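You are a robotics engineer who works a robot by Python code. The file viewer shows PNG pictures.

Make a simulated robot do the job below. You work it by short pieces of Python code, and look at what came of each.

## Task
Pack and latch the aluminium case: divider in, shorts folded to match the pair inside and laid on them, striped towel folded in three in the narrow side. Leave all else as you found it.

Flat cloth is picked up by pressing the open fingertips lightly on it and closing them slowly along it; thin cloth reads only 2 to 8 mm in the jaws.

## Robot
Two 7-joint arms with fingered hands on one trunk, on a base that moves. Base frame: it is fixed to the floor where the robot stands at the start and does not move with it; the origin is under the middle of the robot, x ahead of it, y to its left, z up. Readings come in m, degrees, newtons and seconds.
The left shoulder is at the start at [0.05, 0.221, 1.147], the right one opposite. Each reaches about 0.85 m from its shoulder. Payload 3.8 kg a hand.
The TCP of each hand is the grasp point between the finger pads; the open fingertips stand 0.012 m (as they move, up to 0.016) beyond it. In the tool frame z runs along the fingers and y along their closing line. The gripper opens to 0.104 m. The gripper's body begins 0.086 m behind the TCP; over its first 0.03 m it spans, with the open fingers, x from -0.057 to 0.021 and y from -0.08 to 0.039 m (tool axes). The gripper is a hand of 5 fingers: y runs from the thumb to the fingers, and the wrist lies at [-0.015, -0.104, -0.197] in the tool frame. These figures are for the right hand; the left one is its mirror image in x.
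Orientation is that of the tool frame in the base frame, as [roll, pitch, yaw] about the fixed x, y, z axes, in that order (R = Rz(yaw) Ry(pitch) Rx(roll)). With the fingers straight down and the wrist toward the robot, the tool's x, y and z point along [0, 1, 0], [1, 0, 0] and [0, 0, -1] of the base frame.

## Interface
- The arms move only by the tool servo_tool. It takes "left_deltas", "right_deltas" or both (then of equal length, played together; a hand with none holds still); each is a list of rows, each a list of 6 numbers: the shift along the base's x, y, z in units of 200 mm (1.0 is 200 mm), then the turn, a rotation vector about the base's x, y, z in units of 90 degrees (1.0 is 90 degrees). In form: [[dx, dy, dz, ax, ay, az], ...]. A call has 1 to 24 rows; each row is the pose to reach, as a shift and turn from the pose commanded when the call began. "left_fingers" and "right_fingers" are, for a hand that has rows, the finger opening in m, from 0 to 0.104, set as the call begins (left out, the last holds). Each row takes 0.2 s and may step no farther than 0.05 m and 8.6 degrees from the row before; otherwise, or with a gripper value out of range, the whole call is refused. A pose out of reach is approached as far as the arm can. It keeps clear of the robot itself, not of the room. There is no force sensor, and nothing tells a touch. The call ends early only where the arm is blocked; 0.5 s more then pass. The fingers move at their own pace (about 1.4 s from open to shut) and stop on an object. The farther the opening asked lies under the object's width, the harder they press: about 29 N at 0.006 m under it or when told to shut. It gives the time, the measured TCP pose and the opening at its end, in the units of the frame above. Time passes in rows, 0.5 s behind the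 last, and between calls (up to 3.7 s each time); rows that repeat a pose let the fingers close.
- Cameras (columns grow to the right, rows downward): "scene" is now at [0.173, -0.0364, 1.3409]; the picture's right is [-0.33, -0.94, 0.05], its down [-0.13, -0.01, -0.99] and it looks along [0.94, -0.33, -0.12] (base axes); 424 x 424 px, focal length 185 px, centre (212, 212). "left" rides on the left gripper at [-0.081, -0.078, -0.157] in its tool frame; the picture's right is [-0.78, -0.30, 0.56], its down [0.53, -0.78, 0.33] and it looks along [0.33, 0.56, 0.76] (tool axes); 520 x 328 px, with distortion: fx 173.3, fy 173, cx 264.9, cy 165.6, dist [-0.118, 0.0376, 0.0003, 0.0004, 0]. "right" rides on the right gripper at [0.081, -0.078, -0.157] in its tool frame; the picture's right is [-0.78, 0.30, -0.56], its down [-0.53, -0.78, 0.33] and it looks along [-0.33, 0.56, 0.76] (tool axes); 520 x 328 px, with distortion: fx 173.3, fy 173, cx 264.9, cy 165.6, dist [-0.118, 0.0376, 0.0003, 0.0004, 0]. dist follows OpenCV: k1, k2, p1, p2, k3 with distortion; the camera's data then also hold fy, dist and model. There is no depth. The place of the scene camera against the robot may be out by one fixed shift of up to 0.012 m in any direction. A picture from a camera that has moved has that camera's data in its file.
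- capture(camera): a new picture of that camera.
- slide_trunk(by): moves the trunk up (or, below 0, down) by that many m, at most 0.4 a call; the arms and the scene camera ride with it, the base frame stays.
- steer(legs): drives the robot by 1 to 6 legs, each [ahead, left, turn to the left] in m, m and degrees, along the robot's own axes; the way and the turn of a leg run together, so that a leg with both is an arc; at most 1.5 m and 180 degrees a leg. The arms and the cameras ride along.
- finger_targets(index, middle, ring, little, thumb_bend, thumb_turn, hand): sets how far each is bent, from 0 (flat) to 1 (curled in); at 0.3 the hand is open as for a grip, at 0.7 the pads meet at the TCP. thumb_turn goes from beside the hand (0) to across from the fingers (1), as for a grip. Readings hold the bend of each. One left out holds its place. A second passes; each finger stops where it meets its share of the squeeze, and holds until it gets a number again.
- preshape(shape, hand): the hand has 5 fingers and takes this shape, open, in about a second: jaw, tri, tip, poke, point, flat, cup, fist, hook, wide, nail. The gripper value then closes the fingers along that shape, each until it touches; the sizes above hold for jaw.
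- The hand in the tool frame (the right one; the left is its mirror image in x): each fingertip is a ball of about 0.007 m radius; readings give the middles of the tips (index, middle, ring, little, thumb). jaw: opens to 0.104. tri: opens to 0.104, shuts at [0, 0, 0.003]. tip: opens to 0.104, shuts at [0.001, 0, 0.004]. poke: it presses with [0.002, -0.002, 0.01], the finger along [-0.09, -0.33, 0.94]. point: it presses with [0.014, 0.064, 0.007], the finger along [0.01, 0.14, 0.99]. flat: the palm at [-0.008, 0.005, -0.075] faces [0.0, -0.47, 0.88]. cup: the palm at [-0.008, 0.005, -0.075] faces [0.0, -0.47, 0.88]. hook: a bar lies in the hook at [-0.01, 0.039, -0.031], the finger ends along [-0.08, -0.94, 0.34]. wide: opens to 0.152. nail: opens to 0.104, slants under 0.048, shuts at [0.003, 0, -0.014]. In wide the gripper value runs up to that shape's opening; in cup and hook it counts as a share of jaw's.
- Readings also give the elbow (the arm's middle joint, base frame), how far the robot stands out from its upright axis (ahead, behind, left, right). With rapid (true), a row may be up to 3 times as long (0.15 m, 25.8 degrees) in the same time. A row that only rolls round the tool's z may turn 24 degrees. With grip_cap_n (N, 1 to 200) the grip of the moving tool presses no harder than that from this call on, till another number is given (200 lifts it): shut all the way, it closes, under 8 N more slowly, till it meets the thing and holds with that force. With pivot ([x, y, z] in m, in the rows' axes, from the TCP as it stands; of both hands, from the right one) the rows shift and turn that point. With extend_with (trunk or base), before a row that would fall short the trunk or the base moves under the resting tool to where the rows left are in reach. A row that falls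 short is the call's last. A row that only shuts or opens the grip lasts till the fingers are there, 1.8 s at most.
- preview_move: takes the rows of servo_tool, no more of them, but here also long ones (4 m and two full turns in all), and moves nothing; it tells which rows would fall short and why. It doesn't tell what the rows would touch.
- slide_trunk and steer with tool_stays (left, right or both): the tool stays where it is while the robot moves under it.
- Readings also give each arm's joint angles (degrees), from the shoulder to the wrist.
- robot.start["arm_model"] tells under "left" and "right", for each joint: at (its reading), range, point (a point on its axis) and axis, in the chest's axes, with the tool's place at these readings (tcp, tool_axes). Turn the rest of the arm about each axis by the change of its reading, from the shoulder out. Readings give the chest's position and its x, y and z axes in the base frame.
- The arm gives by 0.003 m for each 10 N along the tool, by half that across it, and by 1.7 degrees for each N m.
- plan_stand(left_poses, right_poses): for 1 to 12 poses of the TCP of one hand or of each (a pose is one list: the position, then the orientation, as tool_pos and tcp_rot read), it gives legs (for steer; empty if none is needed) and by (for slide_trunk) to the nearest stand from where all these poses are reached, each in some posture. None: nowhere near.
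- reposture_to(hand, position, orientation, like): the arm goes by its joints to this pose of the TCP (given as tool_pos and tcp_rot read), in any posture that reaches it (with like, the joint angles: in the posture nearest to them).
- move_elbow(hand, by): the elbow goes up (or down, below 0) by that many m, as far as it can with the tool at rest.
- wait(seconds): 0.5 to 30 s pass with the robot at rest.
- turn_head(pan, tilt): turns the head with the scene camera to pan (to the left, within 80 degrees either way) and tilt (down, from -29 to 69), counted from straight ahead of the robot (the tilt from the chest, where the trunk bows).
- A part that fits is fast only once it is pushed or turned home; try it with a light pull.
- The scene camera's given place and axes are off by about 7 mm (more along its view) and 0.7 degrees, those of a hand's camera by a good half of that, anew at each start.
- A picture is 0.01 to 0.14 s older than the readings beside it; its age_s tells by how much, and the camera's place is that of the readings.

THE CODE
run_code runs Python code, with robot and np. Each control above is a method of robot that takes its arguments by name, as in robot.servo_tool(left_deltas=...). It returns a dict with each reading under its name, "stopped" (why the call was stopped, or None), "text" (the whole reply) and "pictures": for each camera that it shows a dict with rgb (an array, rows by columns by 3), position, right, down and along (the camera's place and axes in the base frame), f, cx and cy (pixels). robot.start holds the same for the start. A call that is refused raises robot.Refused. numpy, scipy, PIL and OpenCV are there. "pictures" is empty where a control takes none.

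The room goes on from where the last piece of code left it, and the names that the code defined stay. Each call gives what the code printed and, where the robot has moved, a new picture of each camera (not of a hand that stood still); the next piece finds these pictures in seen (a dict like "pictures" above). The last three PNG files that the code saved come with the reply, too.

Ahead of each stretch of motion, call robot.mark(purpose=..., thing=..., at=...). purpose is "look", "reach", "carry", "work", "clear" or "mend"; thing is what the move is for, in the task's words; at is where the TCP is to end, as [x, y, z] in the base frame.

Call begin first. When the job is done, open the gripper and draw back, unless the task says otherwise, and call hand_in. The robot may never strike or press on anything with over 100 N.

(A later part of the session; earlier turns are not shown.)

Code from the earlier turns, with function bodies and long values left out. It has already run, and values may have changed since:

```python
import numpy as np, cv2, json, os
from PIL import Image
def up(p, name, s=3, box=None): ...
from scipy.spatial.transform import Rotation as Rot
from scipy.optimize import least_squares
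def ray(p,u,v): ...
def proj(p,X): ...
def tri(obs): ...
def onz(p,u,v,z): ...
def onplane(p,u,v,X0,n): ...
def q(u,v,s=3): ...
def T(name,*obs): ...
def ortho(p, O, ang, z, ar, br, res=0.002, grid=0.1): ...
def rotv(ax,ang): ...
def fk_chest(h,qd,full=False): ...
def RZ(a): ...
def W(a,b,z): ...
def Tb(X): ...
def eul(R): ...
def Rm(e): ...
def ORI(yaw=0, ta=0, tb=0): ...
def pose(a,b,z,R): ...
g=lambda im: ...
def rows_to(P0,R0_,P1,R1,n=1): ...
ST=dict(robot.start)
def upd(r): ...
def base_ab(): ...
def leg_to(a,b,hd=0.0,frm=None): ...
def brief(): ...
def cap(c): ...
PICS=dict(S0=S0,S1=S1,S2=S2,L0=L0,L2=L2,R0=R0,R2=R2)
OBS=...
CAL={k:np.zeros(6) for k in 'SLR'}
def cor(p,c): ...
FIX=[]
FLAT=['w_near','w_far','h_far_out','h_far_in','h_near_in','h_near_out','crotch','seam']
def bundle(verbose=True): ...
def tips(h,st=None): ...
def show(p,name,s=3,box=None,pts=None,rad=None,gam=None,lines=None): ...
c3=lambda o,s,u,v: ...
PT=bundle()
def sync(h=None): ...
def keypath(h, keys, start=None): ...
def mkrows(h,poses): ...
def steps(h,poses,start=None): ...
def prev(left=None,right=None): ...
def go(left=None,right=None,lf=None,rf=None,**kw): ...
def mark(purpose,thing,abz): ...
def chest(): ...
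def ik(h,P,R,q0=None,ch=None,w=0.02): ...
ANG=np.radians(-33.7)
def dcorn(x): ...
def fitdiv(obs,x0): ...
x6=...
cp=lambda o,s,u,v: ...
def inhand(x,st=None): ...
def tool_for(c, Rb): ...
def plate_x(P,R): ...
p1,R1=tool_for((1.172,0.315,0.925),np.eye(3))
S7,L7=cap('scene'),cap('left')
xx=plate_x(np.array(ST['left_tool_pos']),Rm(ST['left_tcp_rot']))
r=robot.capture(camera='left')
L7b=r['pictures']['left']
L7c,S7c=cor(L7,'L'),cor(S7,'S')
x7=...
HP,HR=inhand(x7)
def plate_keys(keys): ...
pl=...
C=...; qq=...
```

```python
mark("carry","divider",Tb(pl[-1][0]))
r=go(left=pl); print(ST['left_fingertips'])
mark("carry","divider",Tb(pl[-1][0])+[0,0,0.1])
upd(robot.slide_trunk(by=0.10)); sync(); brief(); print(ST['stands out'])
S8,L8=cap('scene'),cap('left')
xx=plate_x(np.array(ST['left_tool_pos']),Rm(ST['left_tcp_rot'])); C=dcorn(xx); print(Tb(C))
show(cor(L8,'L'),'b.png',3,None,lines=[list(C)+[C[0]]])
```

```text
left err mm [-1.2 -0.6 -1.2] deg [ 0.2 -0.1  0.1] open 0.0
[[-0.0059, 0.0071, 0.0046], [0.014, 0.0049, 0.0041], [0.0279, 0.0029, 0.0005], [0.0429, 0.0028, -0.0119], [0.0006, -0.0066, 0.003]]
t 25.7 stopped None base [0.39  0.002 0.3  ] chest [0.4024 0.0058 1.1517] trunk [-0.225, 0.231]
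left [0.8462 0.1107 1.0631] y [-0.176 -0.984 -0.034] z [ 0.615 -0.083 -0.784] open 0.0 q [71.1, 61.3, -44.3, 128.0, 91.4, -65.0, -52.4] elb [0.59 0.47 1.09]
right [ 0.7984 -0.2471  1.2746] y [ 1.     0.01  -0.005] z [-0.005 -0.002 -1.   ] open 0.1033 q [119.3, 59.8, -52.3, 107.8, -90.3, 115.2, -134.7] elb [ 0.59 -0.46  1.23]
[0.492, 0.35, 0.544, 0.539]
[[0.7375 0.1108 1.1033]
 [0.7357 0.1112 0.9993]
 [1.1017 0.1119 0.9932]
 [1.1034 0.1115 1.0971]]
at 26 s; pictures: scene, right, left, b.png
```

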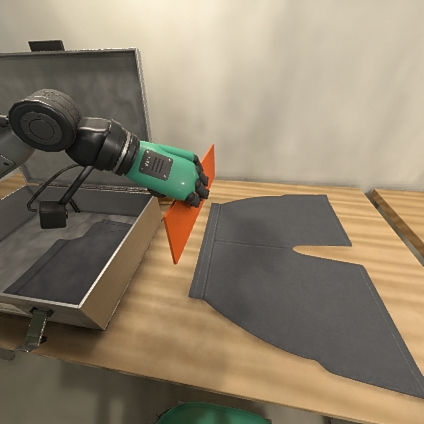

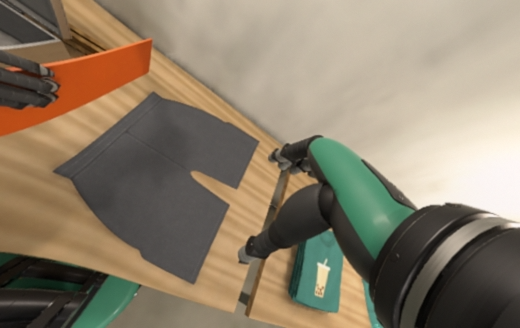

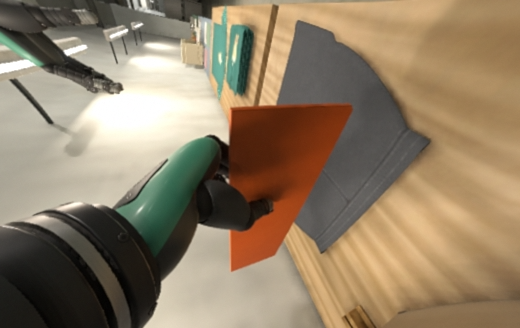

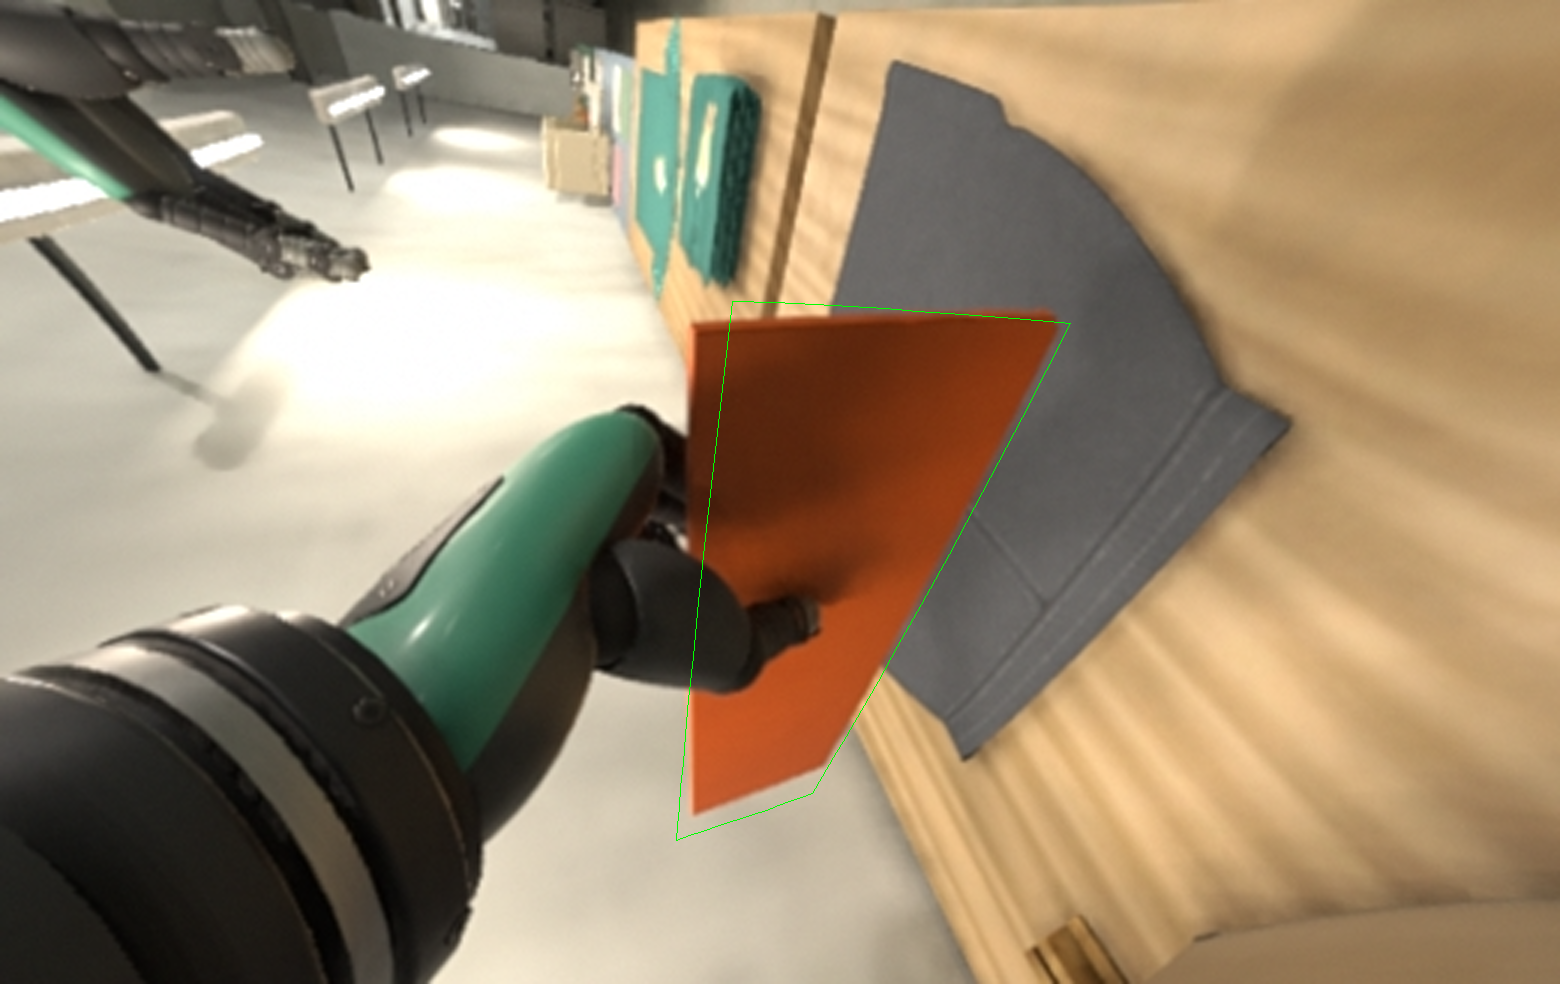

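```python
R8=cap('right'); L8c,S8c,R8c=cor(L8,'L'),cor(S8,'S'),cor(R8,'R')
show(S8c,'a.png',6,(140,130,240,280)); show(R8c,'c.png',6,(0,20,180,150))
x8=fitdiv([(L8c,0,q(694,323)),(L8c,1,q(1056,313)),(L8c,2,q(825,765)),(L8c,3,q(694,814))],xx)
C=dcorn(x8); print(Tb(C)); print(proj(S8c,C),proj(R8c,C))
```

```text
res [ 0.   0.1  0.  -0.1 -0.1  0.2  0.  -0.1]
[[0.7419 0.1128 1.1115]
 [0.733  0.1117 1.0079]
 [1.0974 0.0967 0.9768]
 [1.1063 0.0978 1.0804]]
[[166.757  213.8099]
 [176.8302 262.763 ]
 [214.4114 174.3473]
 [213.8429 141.6396]] [[-328.645    73.7662]
 [ -65.5573  152.8627]
 [ 149.3857   70.6846]
 [ 153.1738   37.6896]]
at 26 s; pictures: a.png, c.png
```

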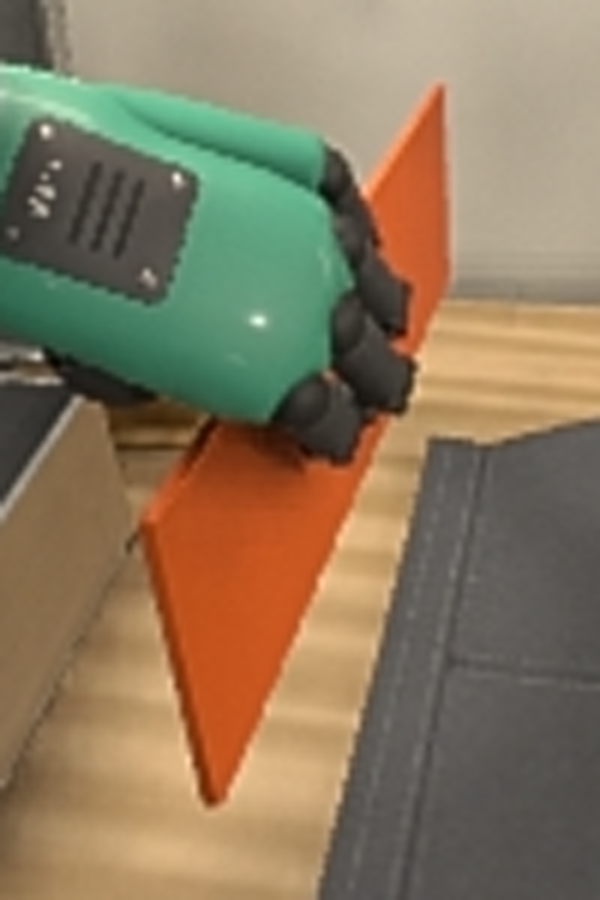

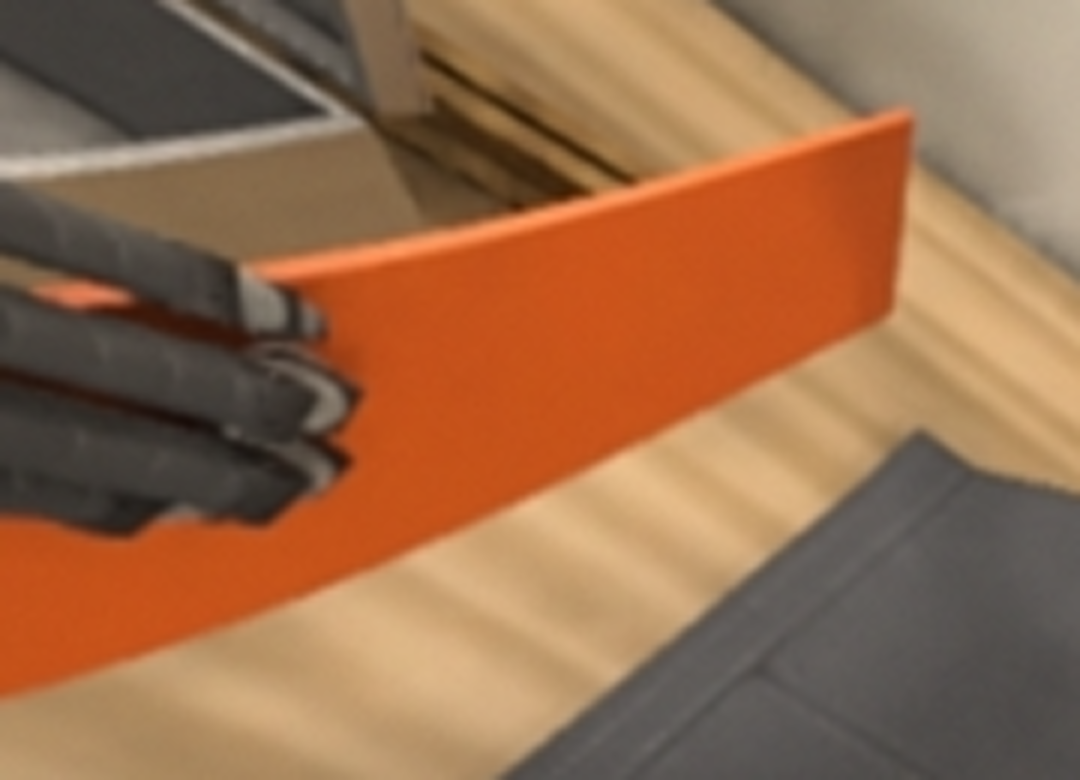

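```python
a0,b0,h0=base_ab()
l1=leg_to(0.31,0.11,h0); l2=leg_to(0.31,0.633,0,frm=(0.31,0.11,h0)); print(l1,l2)
mark("carry","divider",(0.766,0.742,1.063))
upd(robot.steer(legs=[l1,l2])); sync(); brief(); print(ST['left_fingertips'])
S9,L9,R9=cap('scene'),cap('left'),cap('right')
up(S9,'a.png',3); up(L9,'b.png',3); up(R9,'c.png',3); print(Tb(S9['position']))
```

```text
[-0.07899711191270575, 0.10879442386083304, 0.0] [0.0013692107981848054, 0.5229988051376251, -0.30000000000000426]
t 30.6 stopped None base [ 0.309  0.632 -0.1  ] chest [0.3203 0.6329 1.1514] trunk [-0.224, 0.232]
left [0.7644 0.7318 1.0642] y [-0.19  -0.981 -0.036] z [ 0.615 -0.091 -0.783] open 0.0 q [71.3, 61.3, -44.3, 128.1, 91.5, -65.1, -52.3] elb [0.51 1.1  1.09]
right [0.7116 0.3756 1.2764] y [ 1.    -0.003 -0.003] z [-0.003 -0.002 -1.   ] open 0.1033 q [119.5, 59.7, -52.3, 107.8, -90.2, 115.3, -134.6] elb [0.51 0.17 1.22]
[[-0.0048, 0.0066, 0.0025], [0.0098, 0.0056, 0.004], [0.0279, 0.0029, 0.0005], [0.0429, 0.0028, -0.0119], [0.0011, -0.0083, 0.0036]]
[0.4751 0.6473 1.2764]
at 31 s; pictures: scene, right, left, a.png, b.png, c.png
```

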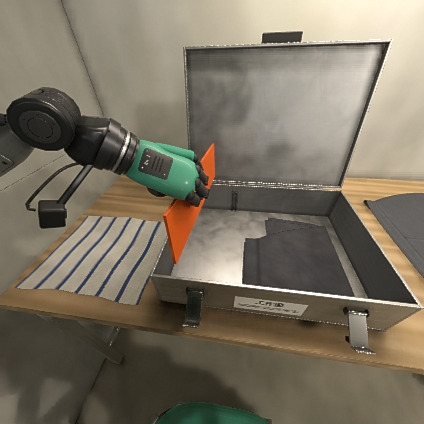

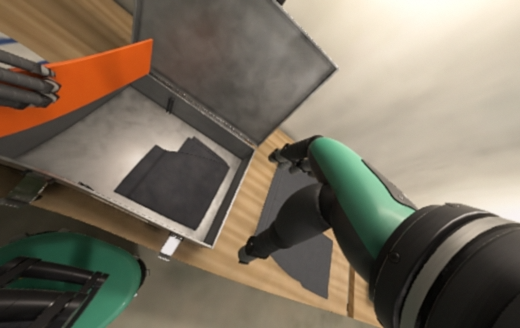

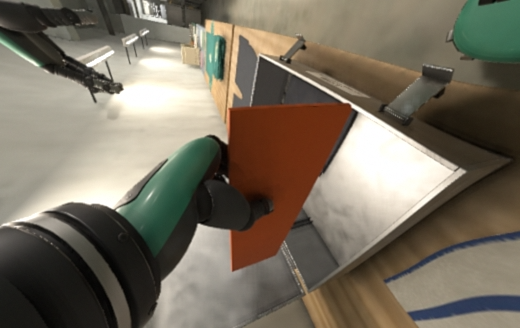

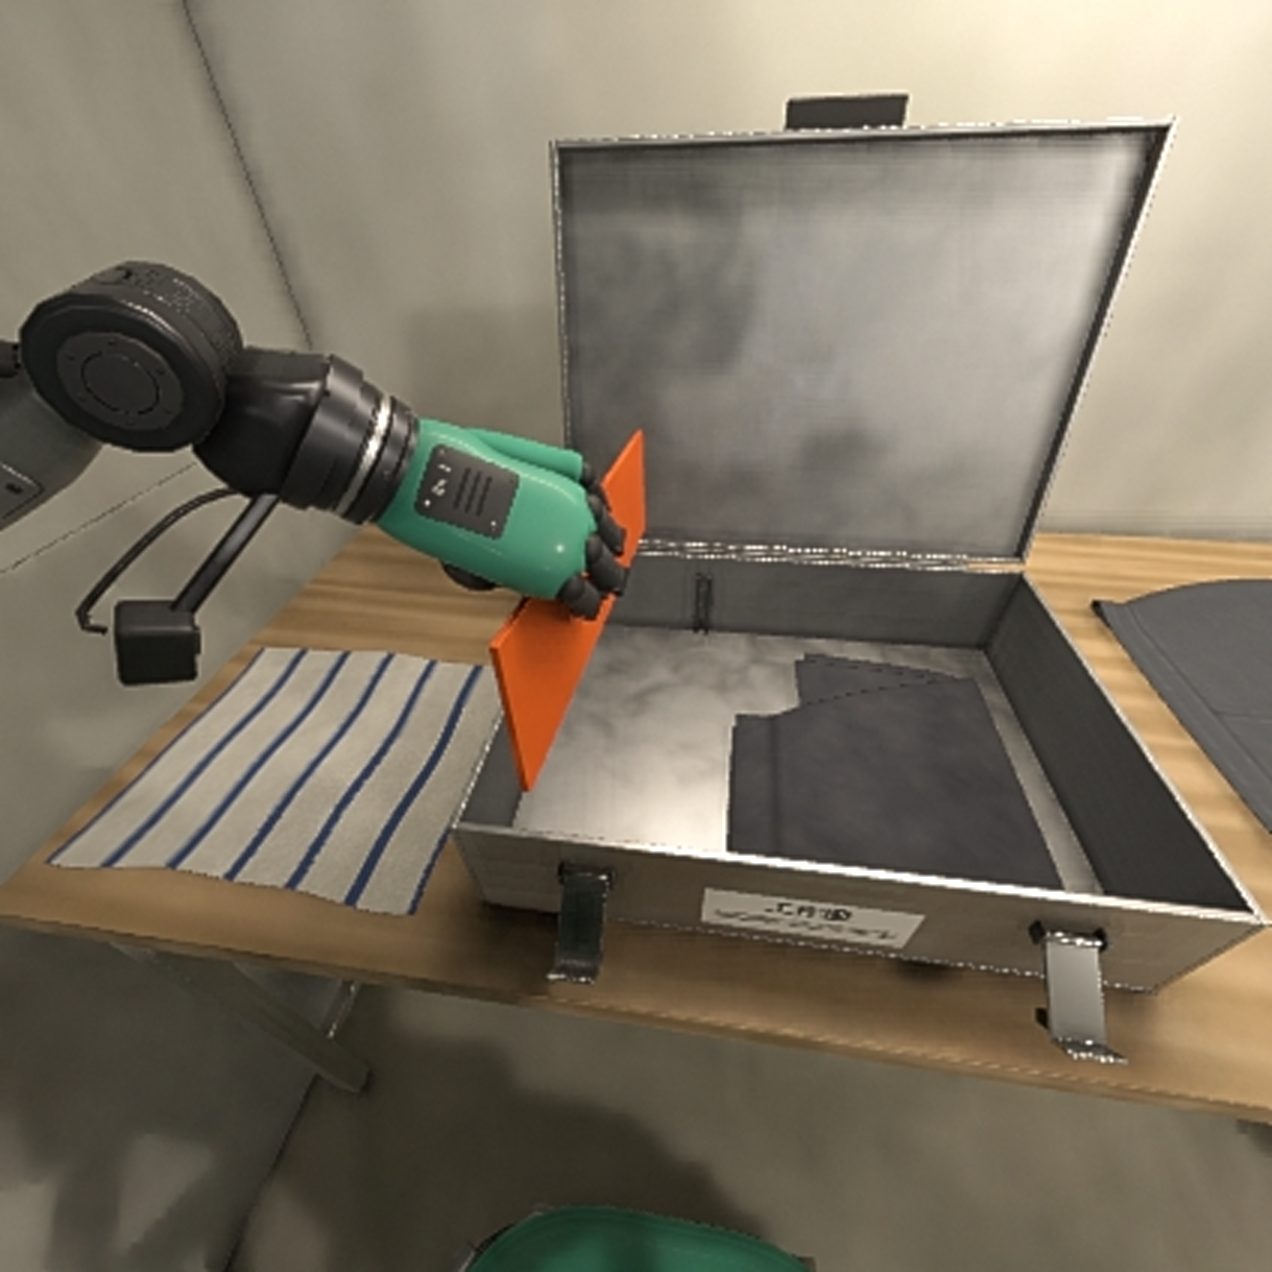

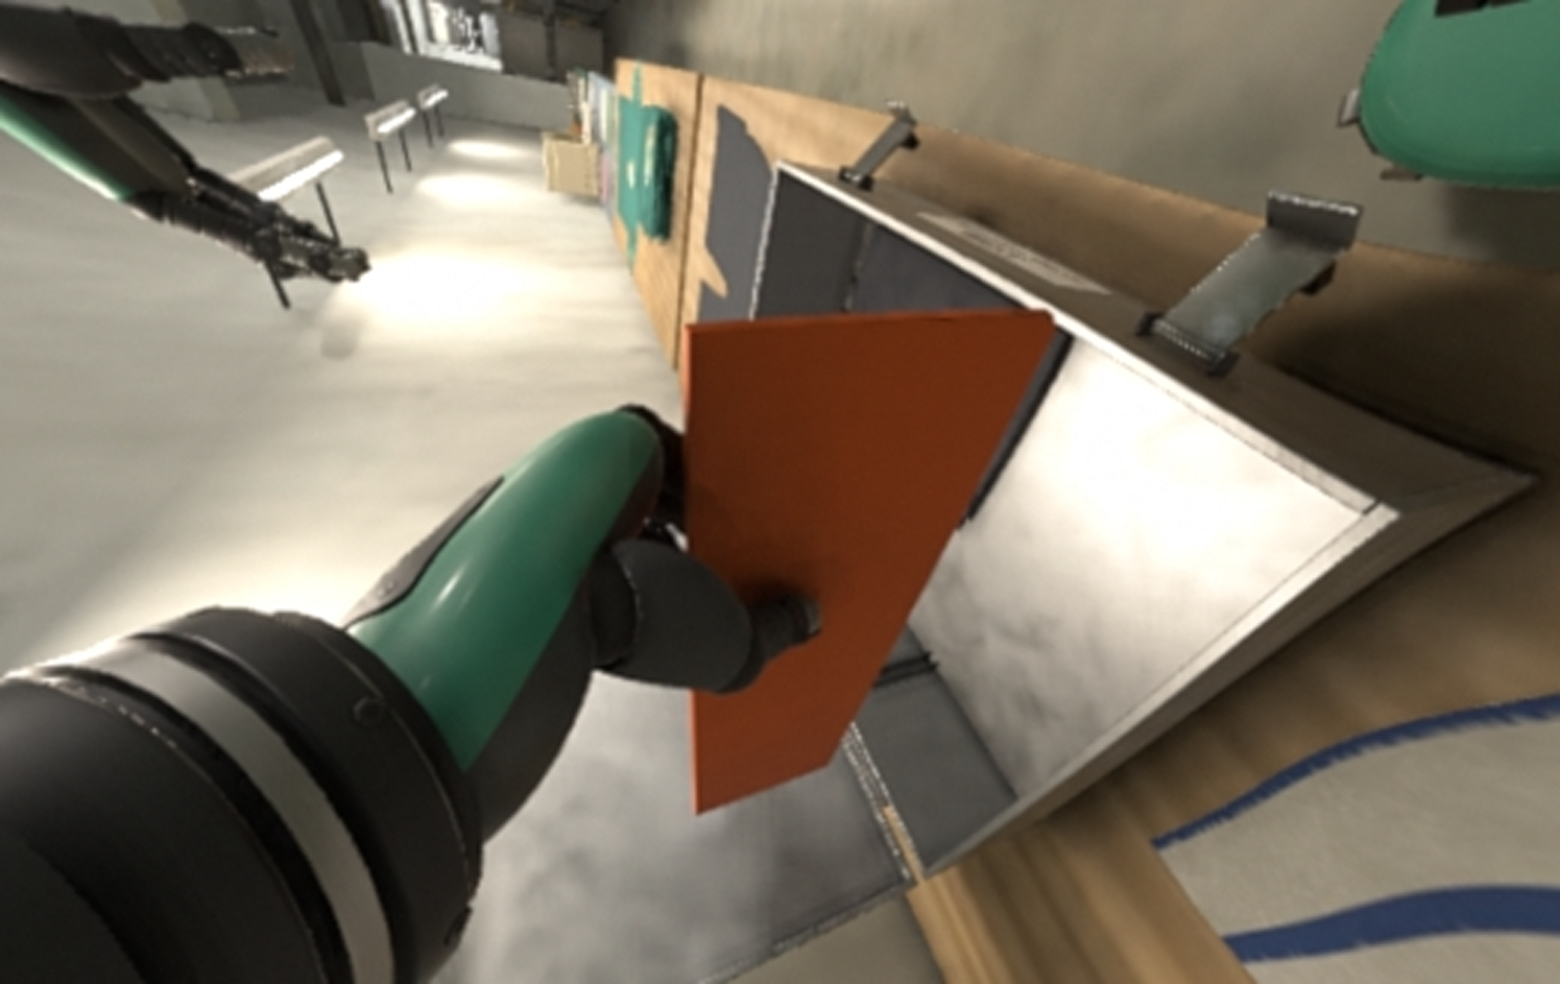

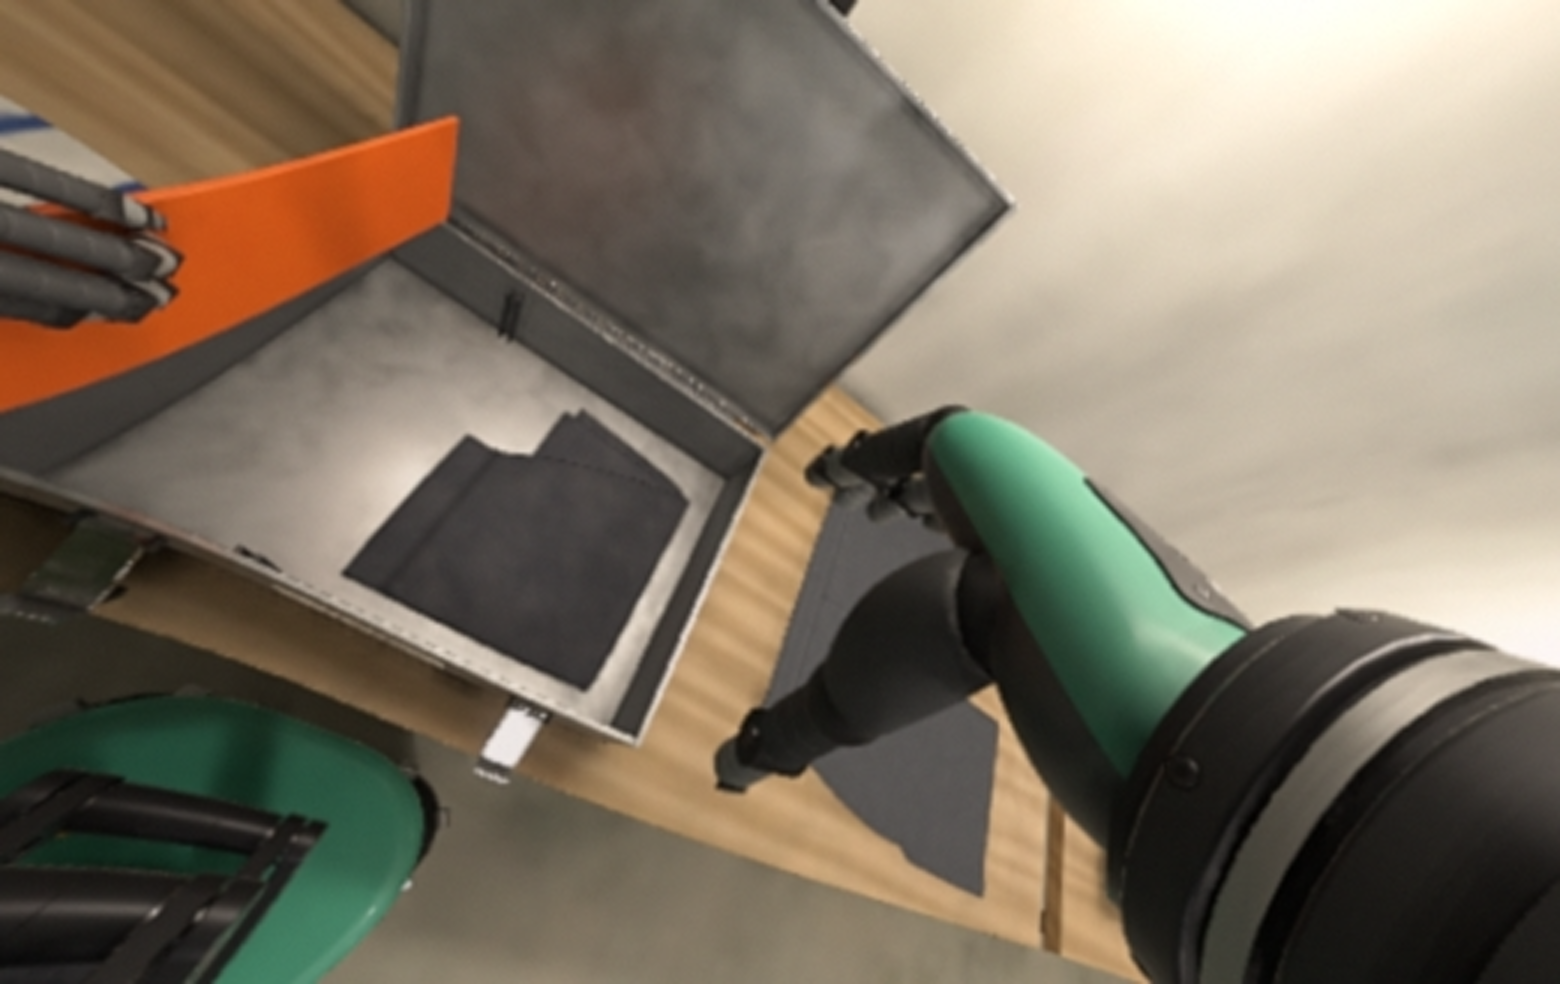

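```python
S9c,L9c,R9c=cor(S9,'S'),cor(L9,'L'),cor(R9,'R')
def mosaic(items,name,s=12,half=16,cols=4,gam=0.7):
    tiles=[]
    for lab,p,(u,v),*rest in items:
        u0,v0=int(round(u))-half,int(round(v))-half
        im=np.pad(p['rgb'],((40,40),(40,40),(0,0)))[v0+40:v0+40+2*half,u0+40:u0+40+2*half]
        im=(255*(im/255.)**gam).astype(np.uint8)
        im=cv2.resize(im,None,fx=s,fy=s,interpolation=cv2.INTER_CUBIC)
        for k in range(2*half):
            if (u0+k)%5==0:
                x=int((k+.5)*s); cv2.line(im,(x,0),(x,6),(255,255,0),1); cv2.putText(im,str(u0+k),(x-12,18),0,0.35,(255,255,0),1)
            if (v0+k)%5==0:
                y=int((k+.5)*s); cv2.line(im,(0,y),(6,y),(255,255,0),1); cv2.putText(im,str(v0+k),(8,y+4),0,0.35,(255,255,0),1)
        for uv in [(u,v)]+list(rest[0] if rest else []):
            cv2.drawMarker(im,(int((uv[0]-u0+.5)*s),int((uv[1]-v0+.5)*s)),(255,0,255),cv2.MARKER_CROSS,9,1)
        cv2.putText(im,lab,(40,2*half*s-8),0,0.5,(0,255,0),1); cv2.rectangle(im,(0,0),(2*half*s-1,2*half*s-1),(0,0,0),1); tiles.append(im)
    while len(tiles)%cols: tiles.append(np.zeros_like(tiles[0]))
    Image.fromarray(np.vstack([np.hstack(tiles[i:i+cols]) for i in range(0,len(tiles),cols)])).save(name)
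it=[]
for nm,p in (('S',S9c),('R',R9c),('L',L9c)):
    for k,X in [(k,PT[k]) for k in ('c_frt','c_flt','c_brt','c_blt','slot_top','slot_bot')]+[('near_slot',W(0.68,0.651,0.895))]:
        uv=proj(p,X)[0]
        if 0<uv[0]<p['rgb'].shape[1] and 0<uv[1]<p['rgb'].shape[0] and (nm,k) not in [('S','c_blt'),('L','c_brt'),('S','near_slot'),('L','near_slot'),('S','slot_bot'),('R','slot_bot')]: it.append((nm+' '+k,p,uv))
mosaic(it,'a.png')
```

```text
at 31 s; pictures: a.png
```

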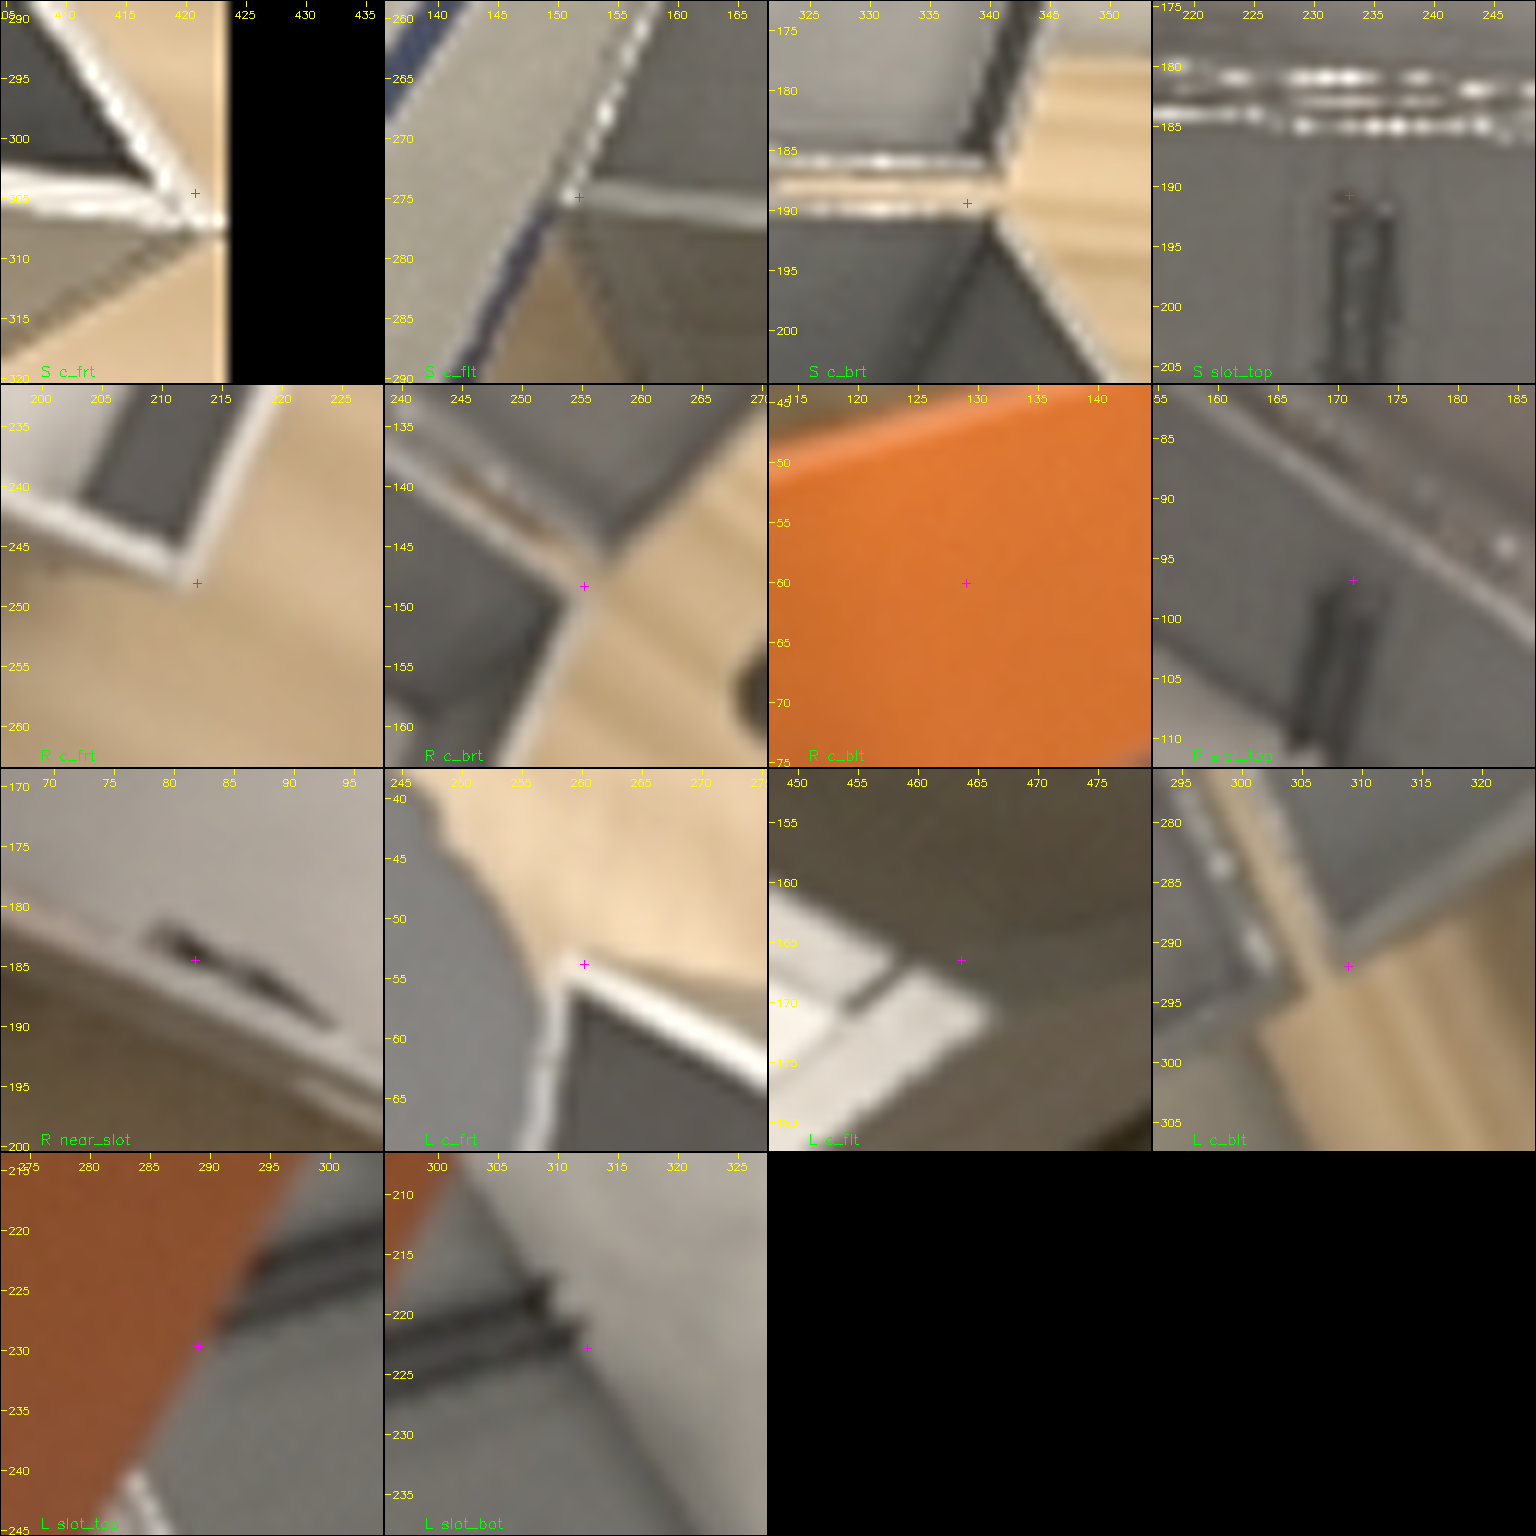

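```python
t3=lambda u,v:((u+.5)*3-.5,(v+.5)*3-.5)
PICS.update(S9=S9,L9=L9,R9=R9)
def addobs(n,**kw):
    OBS.setdefault(n,{}).update({k:t3(*v) for k,v in kw.items()})
addobs('c_frt',S9=(423,307.6),R9=(212.4,248.6),L9=(258.6,52.8))
addobs('c_flt',S9=(149.8,275.8),L9=(466.6,171.2))
addobs('c_brt',S9=(341.3,189.6),R9=(256.5,148.5))
addobs('c_blt',L9=(308.8,292.3))
addobs('slot_top',S9=(234.2,191.8),R9=(171.6,97.8))
addobs('slot_bot',L9=(310.5,220))
OBS['slot_bot'].update(S9=(701,632),R9=(504,337))
OBS['lid_tr'].update(S9=(1176,118),R9=(1016,205)); OBS['lid_tl'].update(S9=(551,141))
OBS['p_wfar'].update(S9=(735,714),R9=(467,435))
OBS['p_fold_far']=dict(S9=(975,679),R9=(690,502),L0=(1067,158))
OBS['p_hem_far']=dict(S9=(805,654),R9=(583,410),S2=(310,659))
OBS['p_wnear']=dict(R9=(342,574),L2=(720,909))
OBS['p_fold_near']=dict(R9=(587,691),L2=(899,857))
OBS['w_far'].update(S9=(1091,603)); OBS['h_near_out'].update(R9=(982,897))
# the held divider ties the three cameras together
OBS['d9_tf']=dict(S9=(641,430),R9=(457,117),L9=(696,814)); OBS['d9_bf']=dict(S9=(644,531),R9=(448,219),L9=(829,765))
OBS['d9_tn']=dict(S9=(491,645),L9=(688,324)); OBS['d9_bn']=dict(S9=(526,791),L9=(1053,314))
STAND=dict(S0=0,S1=0,L0=0,R0=0,S2=1,L2=1,R2=1,S9=2,L9=2,R9=2)
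def shift(p,d,c):
    Rz_=RZ(d[2]); o=dict(p); o['position']=Rz_@(p['position']-c)+c+np.array([d[0],d[1],0])
    for k in('right','down','along'): o[k]=Rz_@p[k]
    return o
def bundle2(ref,verbose=None):
    names=list(OBS); pk=list(PICS); ns=max(STAND.values())+1
    X0=np.array([tri([(cor(PICS[k],k[0]),*q(*uv)) for k,uv in OBS[n].items()])[0] for n in names])
    n0=18+6*len(pk); cen={s:np.mean([PICS[k]['position'] for k in pk if STAND[k]==s],0) for s in range(ns)}
    def unpack(x): return {c:x[6*i:6*i+6] for i,c in enumerate('SLR')}, x[18:n0].reshape(-1,6), x[n0], x[n0+1:n0+1+3*ns].reshape(-1,3), x[n0+1+3*ns:].reshape(-1,3)
    idxs={k:[i for i,n in enumerate(names) if k in OBS[n]] for k in pk}; uvs={k:np.array([q(*OBS[names[i]][k]) for i in idxs[k]]) for k in pk}
    def res(x):
        C,D,zt,B,X=unpack(x); P0={k:cor(PICS[k],C[k[0]]+D[i]) for i,k in enumerate(pk)}; out=[]
        for k in pk:
            if idxs[k]: out+=list((proj(shift(P0[k],B[STAND[k]],cen[STAND[k]]),X[idxs[k]])-uvs[k]).ravel()/0.6)
        for k,u,v,Xk in FIX: out+=list((proj(P0[k],Xk)[0]-q(u,v))/1.2)
        out+=[(X[names.index(n)][2]-zt)/0.001 for n in FLAT]
        for c,(sr,sp) in zip('SLR',[(0.7,0.009),(0.4,0.004),(0.4,0.004)]): out+=list(C[c][:3]/np.radians(sr))+list(C[c][3:]/sp)
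        out+=list((D[:,:3]/np.radians(0.15)).ravel())+list((D[:,3:]/0.001).ravel())
        for s in range(ns): out+=list(B[s]/(np.array([0.004,0.004,0.005])*(0.01 if s==ref else 1)))
        return np.array(out)
    s=least_squares(res,np.r_[np.concatenate([CAL[c] for c in 'SLR']),np.zeros(6*len(pk)),0.8,np.zeros(3*ns),X0.ravel()],loss='soft_l1',x_scale=0.01,max_nfev=25)
    C,D,zt,B,X=unpack(s.x); CAL.update(C)
    for c in C: print(c,np.degrees(C[c][:3]),C[c][3:])
    print('cloth z',zt,'cost',s.cost,'stands',B)
    PC={k:shift(cor(PICS[k],C[k[0]]+D[i]),B[STAND[k]],cen[STAND[k]]) for i,k in enumerate(pk)}
    for n,Xi in zip(names,X):
        if verbose is None or n in verbose: print(n,Tb(Xi),' '.join('%s:%.1f'%(k,np.linalg.norm(proj(PC[k],Xi)[0]-q(*uv))) for k,uv in OBS[n].items()))
    return dict(zip(names,X)),PC
PT,PC=bundle2(2)
print(np.linalg.norm(PT['d9_tf']-PT['d9_tn']),np.linalg.norm(PT['d9_bf']-PT['d9_bn']),np.linalg.norm(PT['d9_tf']-PT['d9_bf']),np.linalg.norm(PT['d9_tn']-PT['d9_bn']))
```

```text
S [-0.5051 -0.2124  0.2033] [ 0.0039 -0.0042  0.0004]
L [ 0.0404  0.1686 -0.2334] [ 0.0015  0.0002 -0.0024]
R [0.2094 0.0697 0.4044] [-0.0017  0.0016 -0.0018]
cloth z 0.8084471048386758 cost 55.10985531207674 stands [[ 0.0005  0.0003  0.0007]
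 [-0.0006  0.0043 -0.0008]
 [ 0.     -0.      0.    ]]
w_near [0.7676 0.1233 0.8089] S0:0.1 L0:0.3 R0:0.7 S1:0.3 S2:0.6 L2:0.5 R2:0.3
w_far [1.1617 0.1222 0.8085] S0:0.4 S1:0.4 S2:0.4 L2:0.5 R2:0.4 S9:0.3
h_far_out [ 1.2766 -0.3572  0.8087] S0:0.3 S1:0.3 S2:0.4 L2:0.3 R2:0.6
h_far_in [ 0.9943 -0.3518  0.8082] S0:0.5 S1:0.3 S2:0.1 L2:0.1 R2:0.3
h_near_in [ 0.9238 -0.3523  0.8075] S0:0.9 S1:1.1 S2:0.2 L2:0.5 R2:0.7
h_near_out [ 0.6473 -0.3519  0.8088] S1:0.5 R0:0.1 R2:0.4 R9:0.0
crotch [ 0.9611 -0.1646  0.808 ] S0:0.7 S1:1.3 S2:0.3 L2:1.4 R2:0.2
seam [0.9631 0.0815 0.8087] S2:0.4 L2:0.9 R2:0.5 L0:0.5
div_tr [1.1675 0.1667 0.9142] S0:0.5 S1:0.6 R0:0.3 S2:0.3 L2:0.4 R2:0.4
div_br [1.1689 0.1674 0.8111] S0:0.1 S1:0.0 R0:1.2 L0:0.1 S2:0.2 L2:0.0 R2:0.1
c_frt [0.6674 0.2976 0.9267] S0:0.7 L0:0.2 R0:0.3 S1:0.3 S2:0.6 L2:0.6 S9:0.4 R9:0.4 L9:0.3
c_flt [0.6718 0.8129 0.9205] S0:0.9 L0:0.7 R0:0.4 S1:0.2 S9:0.3 L9:0.1
c_blt [1.0498 0.8106 0.9227] S0:0.6 L0:0.6 R0:0.6 S1:0.7 S2:0.4 L9:0.2
c_brt [1.0461 0.2967 0.9243] S0:0.7 L0:0.6 R0:1.6 S1:1.1 S2:0.0 L2:0.2 R2:0.5 S9:0.7 R9:0.8
c_frb [0.6671 0.2971 0.809 ] S0:0.6 L0:0.5 R0:1.0 S1:0.4 S2:0.6 L2:0.8
c_brb [1.0427 0.2944 0.8051] S0:0.2 S1:0.1 S2:0.4 R2:0.1 L2:0.1
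lid_tr [1.145  0.2944 1.2955] S0:0.3 R0:0.7 S1:0.1 L2:0.3 S9:0.2 R9:0.4
lid_tl [1.1436 0.8127 1.295 ] S0:0.3 S1:0.3 L2:0.2 S9:0.3
slot_top [1.0404 0.6473 0.8981] S0:0.3 L0:0.2 R0:0.3 S1:0.3 S2:0.5 S9:0.2 R9:0.3
slot_bot [1.0372 0.6468 0.8151] S0:0.1 L0:1.2 R0:0.9 S1:0.0 S2:0.5 L9:0.1 S9:0.5 R9:0.4
p_wfar [0.8925 0.6029 0.8207] L0:0.5 R0:0.6 S2:0.6 L2:0.8 S0:0.7 S9:0.2 R9:0.5
tab_FR [ 0.6049 -0.5207  0.8041] R0:0.0 R2:0.0
tab_BR [ 1.363  -0.533   0.7973] S0:0.8 S1:0.6 S2:0.3 L2:0.3
p_fold_far [0.9751 0.3328 0.8196] S9:0.7 R9:0.4 L0:0.7
p_hem_far [1.009  0.5167 0.8139] S9:0.3 R9:0.3 S2:0.3
p_wnear [0.7036 0.6066 0.8206] R9:0.1 L2:0.2
p_fold_near [0.703  0.346  0.8357] R9:0.2 L2:0.1
d9_tf [1.0207 0.7183 1.08  ] S9:0.3 R9:0.3 L9:0.1
d9_bf [1.0133 0.7162 0.9732] S9:0.5 R9:0.1 L9:0.4
d9_tn [0.6582 0.7391 1.1136] S9:0.0 L9:0.0
d9_bn [0.6504 0.7366 1.011 ] S9:0.1 L9:0.0
0.3646605545991908 0.3654246234124772 0.10702044169578913 0.10300615532259665
at 31 s; pictures: none, as the robot has not moved
```

```python
DL,DH=0.365,0.104
def fit_rigid(Cw):
    def f(x): return (dcorn(x)-Cw).ravel()
    return least_squares(f,np.array([0.84,0.73,1.05,0,0,-1.57])).x
x9=fit_rigid(np.array([PT[k] for k in('d9_tn','d9_bn','d9_bf','d9_tf')])); print(Tb(dcorn(x9)))
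HP,HR=inhand(x9)
def plate_R(yaw,pit,roll=0): return RZ(np.radians(yaw))@rotv([1,0,0],np.radians(pit))@rotv([0,1,0],np.radians(roll))
pf,Rf=tool_for((0.8595,0.648,0.812+0.052),plate_R(-90.37,0))
print('final tcp',pf,'camera',pf+Tb(Rf@[-0.081,-0.078,-0.157]),'wrist',pf+Tb(Rf@[0.015,-0.104,-0.197]))
ph,Rh=tool_for((0.8595,0.648,0.988),plate_R(-90.37,-1))
pm,Rmid=tool_for((0.855,0.66,1.015),plate_R(-90.8,-2))
pl=keypath('left',[(4,pm,Rmid),(8,ph,Rh)]); prev(left=pl+[(W(*pf),Rf)])
print(ik('left',W(*pf),Rf))
mark("carry","divider",ph)
r=go(left=pl); print(ST['left_fingertips'])
S10,L10,R10=cap('scene'),cap('left'),cap('right')
xx=plate_x(np.array(ST['left_tool_pos']),Rm(ST['left_tcp_rot'])); C=dcorn(xx); print(Tb(C))
show(cor(S10,'S'),'a.png',6,(150,130,310,320)); show(cor(L10,'L'),'b.png',3); show(cor(R10,'R'),'c.png',6,(20,50,220,220))
```

```text
[[0.6593 0.7389 1.1137]
 [0.6492 0.7368 1.0102]
 [1.0119 0.7162 0.9752]
 [1.022  0.7183 1.0787]]
final tcp [0.7866 0.6483 0.8768] camera [0.6313 0.7441 0.94  ] wrist [0.6752 0.757  1.0369]
left steps (np.float64(0.1253), np.float64(1.37))
every row is in reach
(array([ 50.6114,  46.043 , -60.1143, 123.6373,  46.2629, -50.3212, -44.4266]), np.float64(0.01435590409516729), array([[0.3603, 0.7848, 1.1458],
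       [0.3606, 0.8538, 1.1458],
       [0.4019, 0.9166, 1.1009],
       [0.5216, 1.0454, 0.9925],
       [0.5873, 0.9586, 0.9968],
       [0.675 , 0.7575, 1.0372],
       [0.7009, 0.7229, 1.0031]]))
left err mm [-0.3 -1.1  1. ] deg [-0.1  0.1 -0.1] open 0.0
[[-0.0048, 0.0066, 0.0025], [0.0125, 0.0046, 0.0036], [0.0279, 0.0029, 0.0005], [0.0429, 0.0028, -0.0119], [0.0011, -0.0083, 0.0036]]
[[0.6777 0.6484 1.0443]
 [0.6758 0.6483 0.9403]
 [1.0407 0.6452 0.9335]
 [1.0426 0.6453 1.0375]]
at 33 s; pictures: scene, left, a.png, b.png, c.png
```

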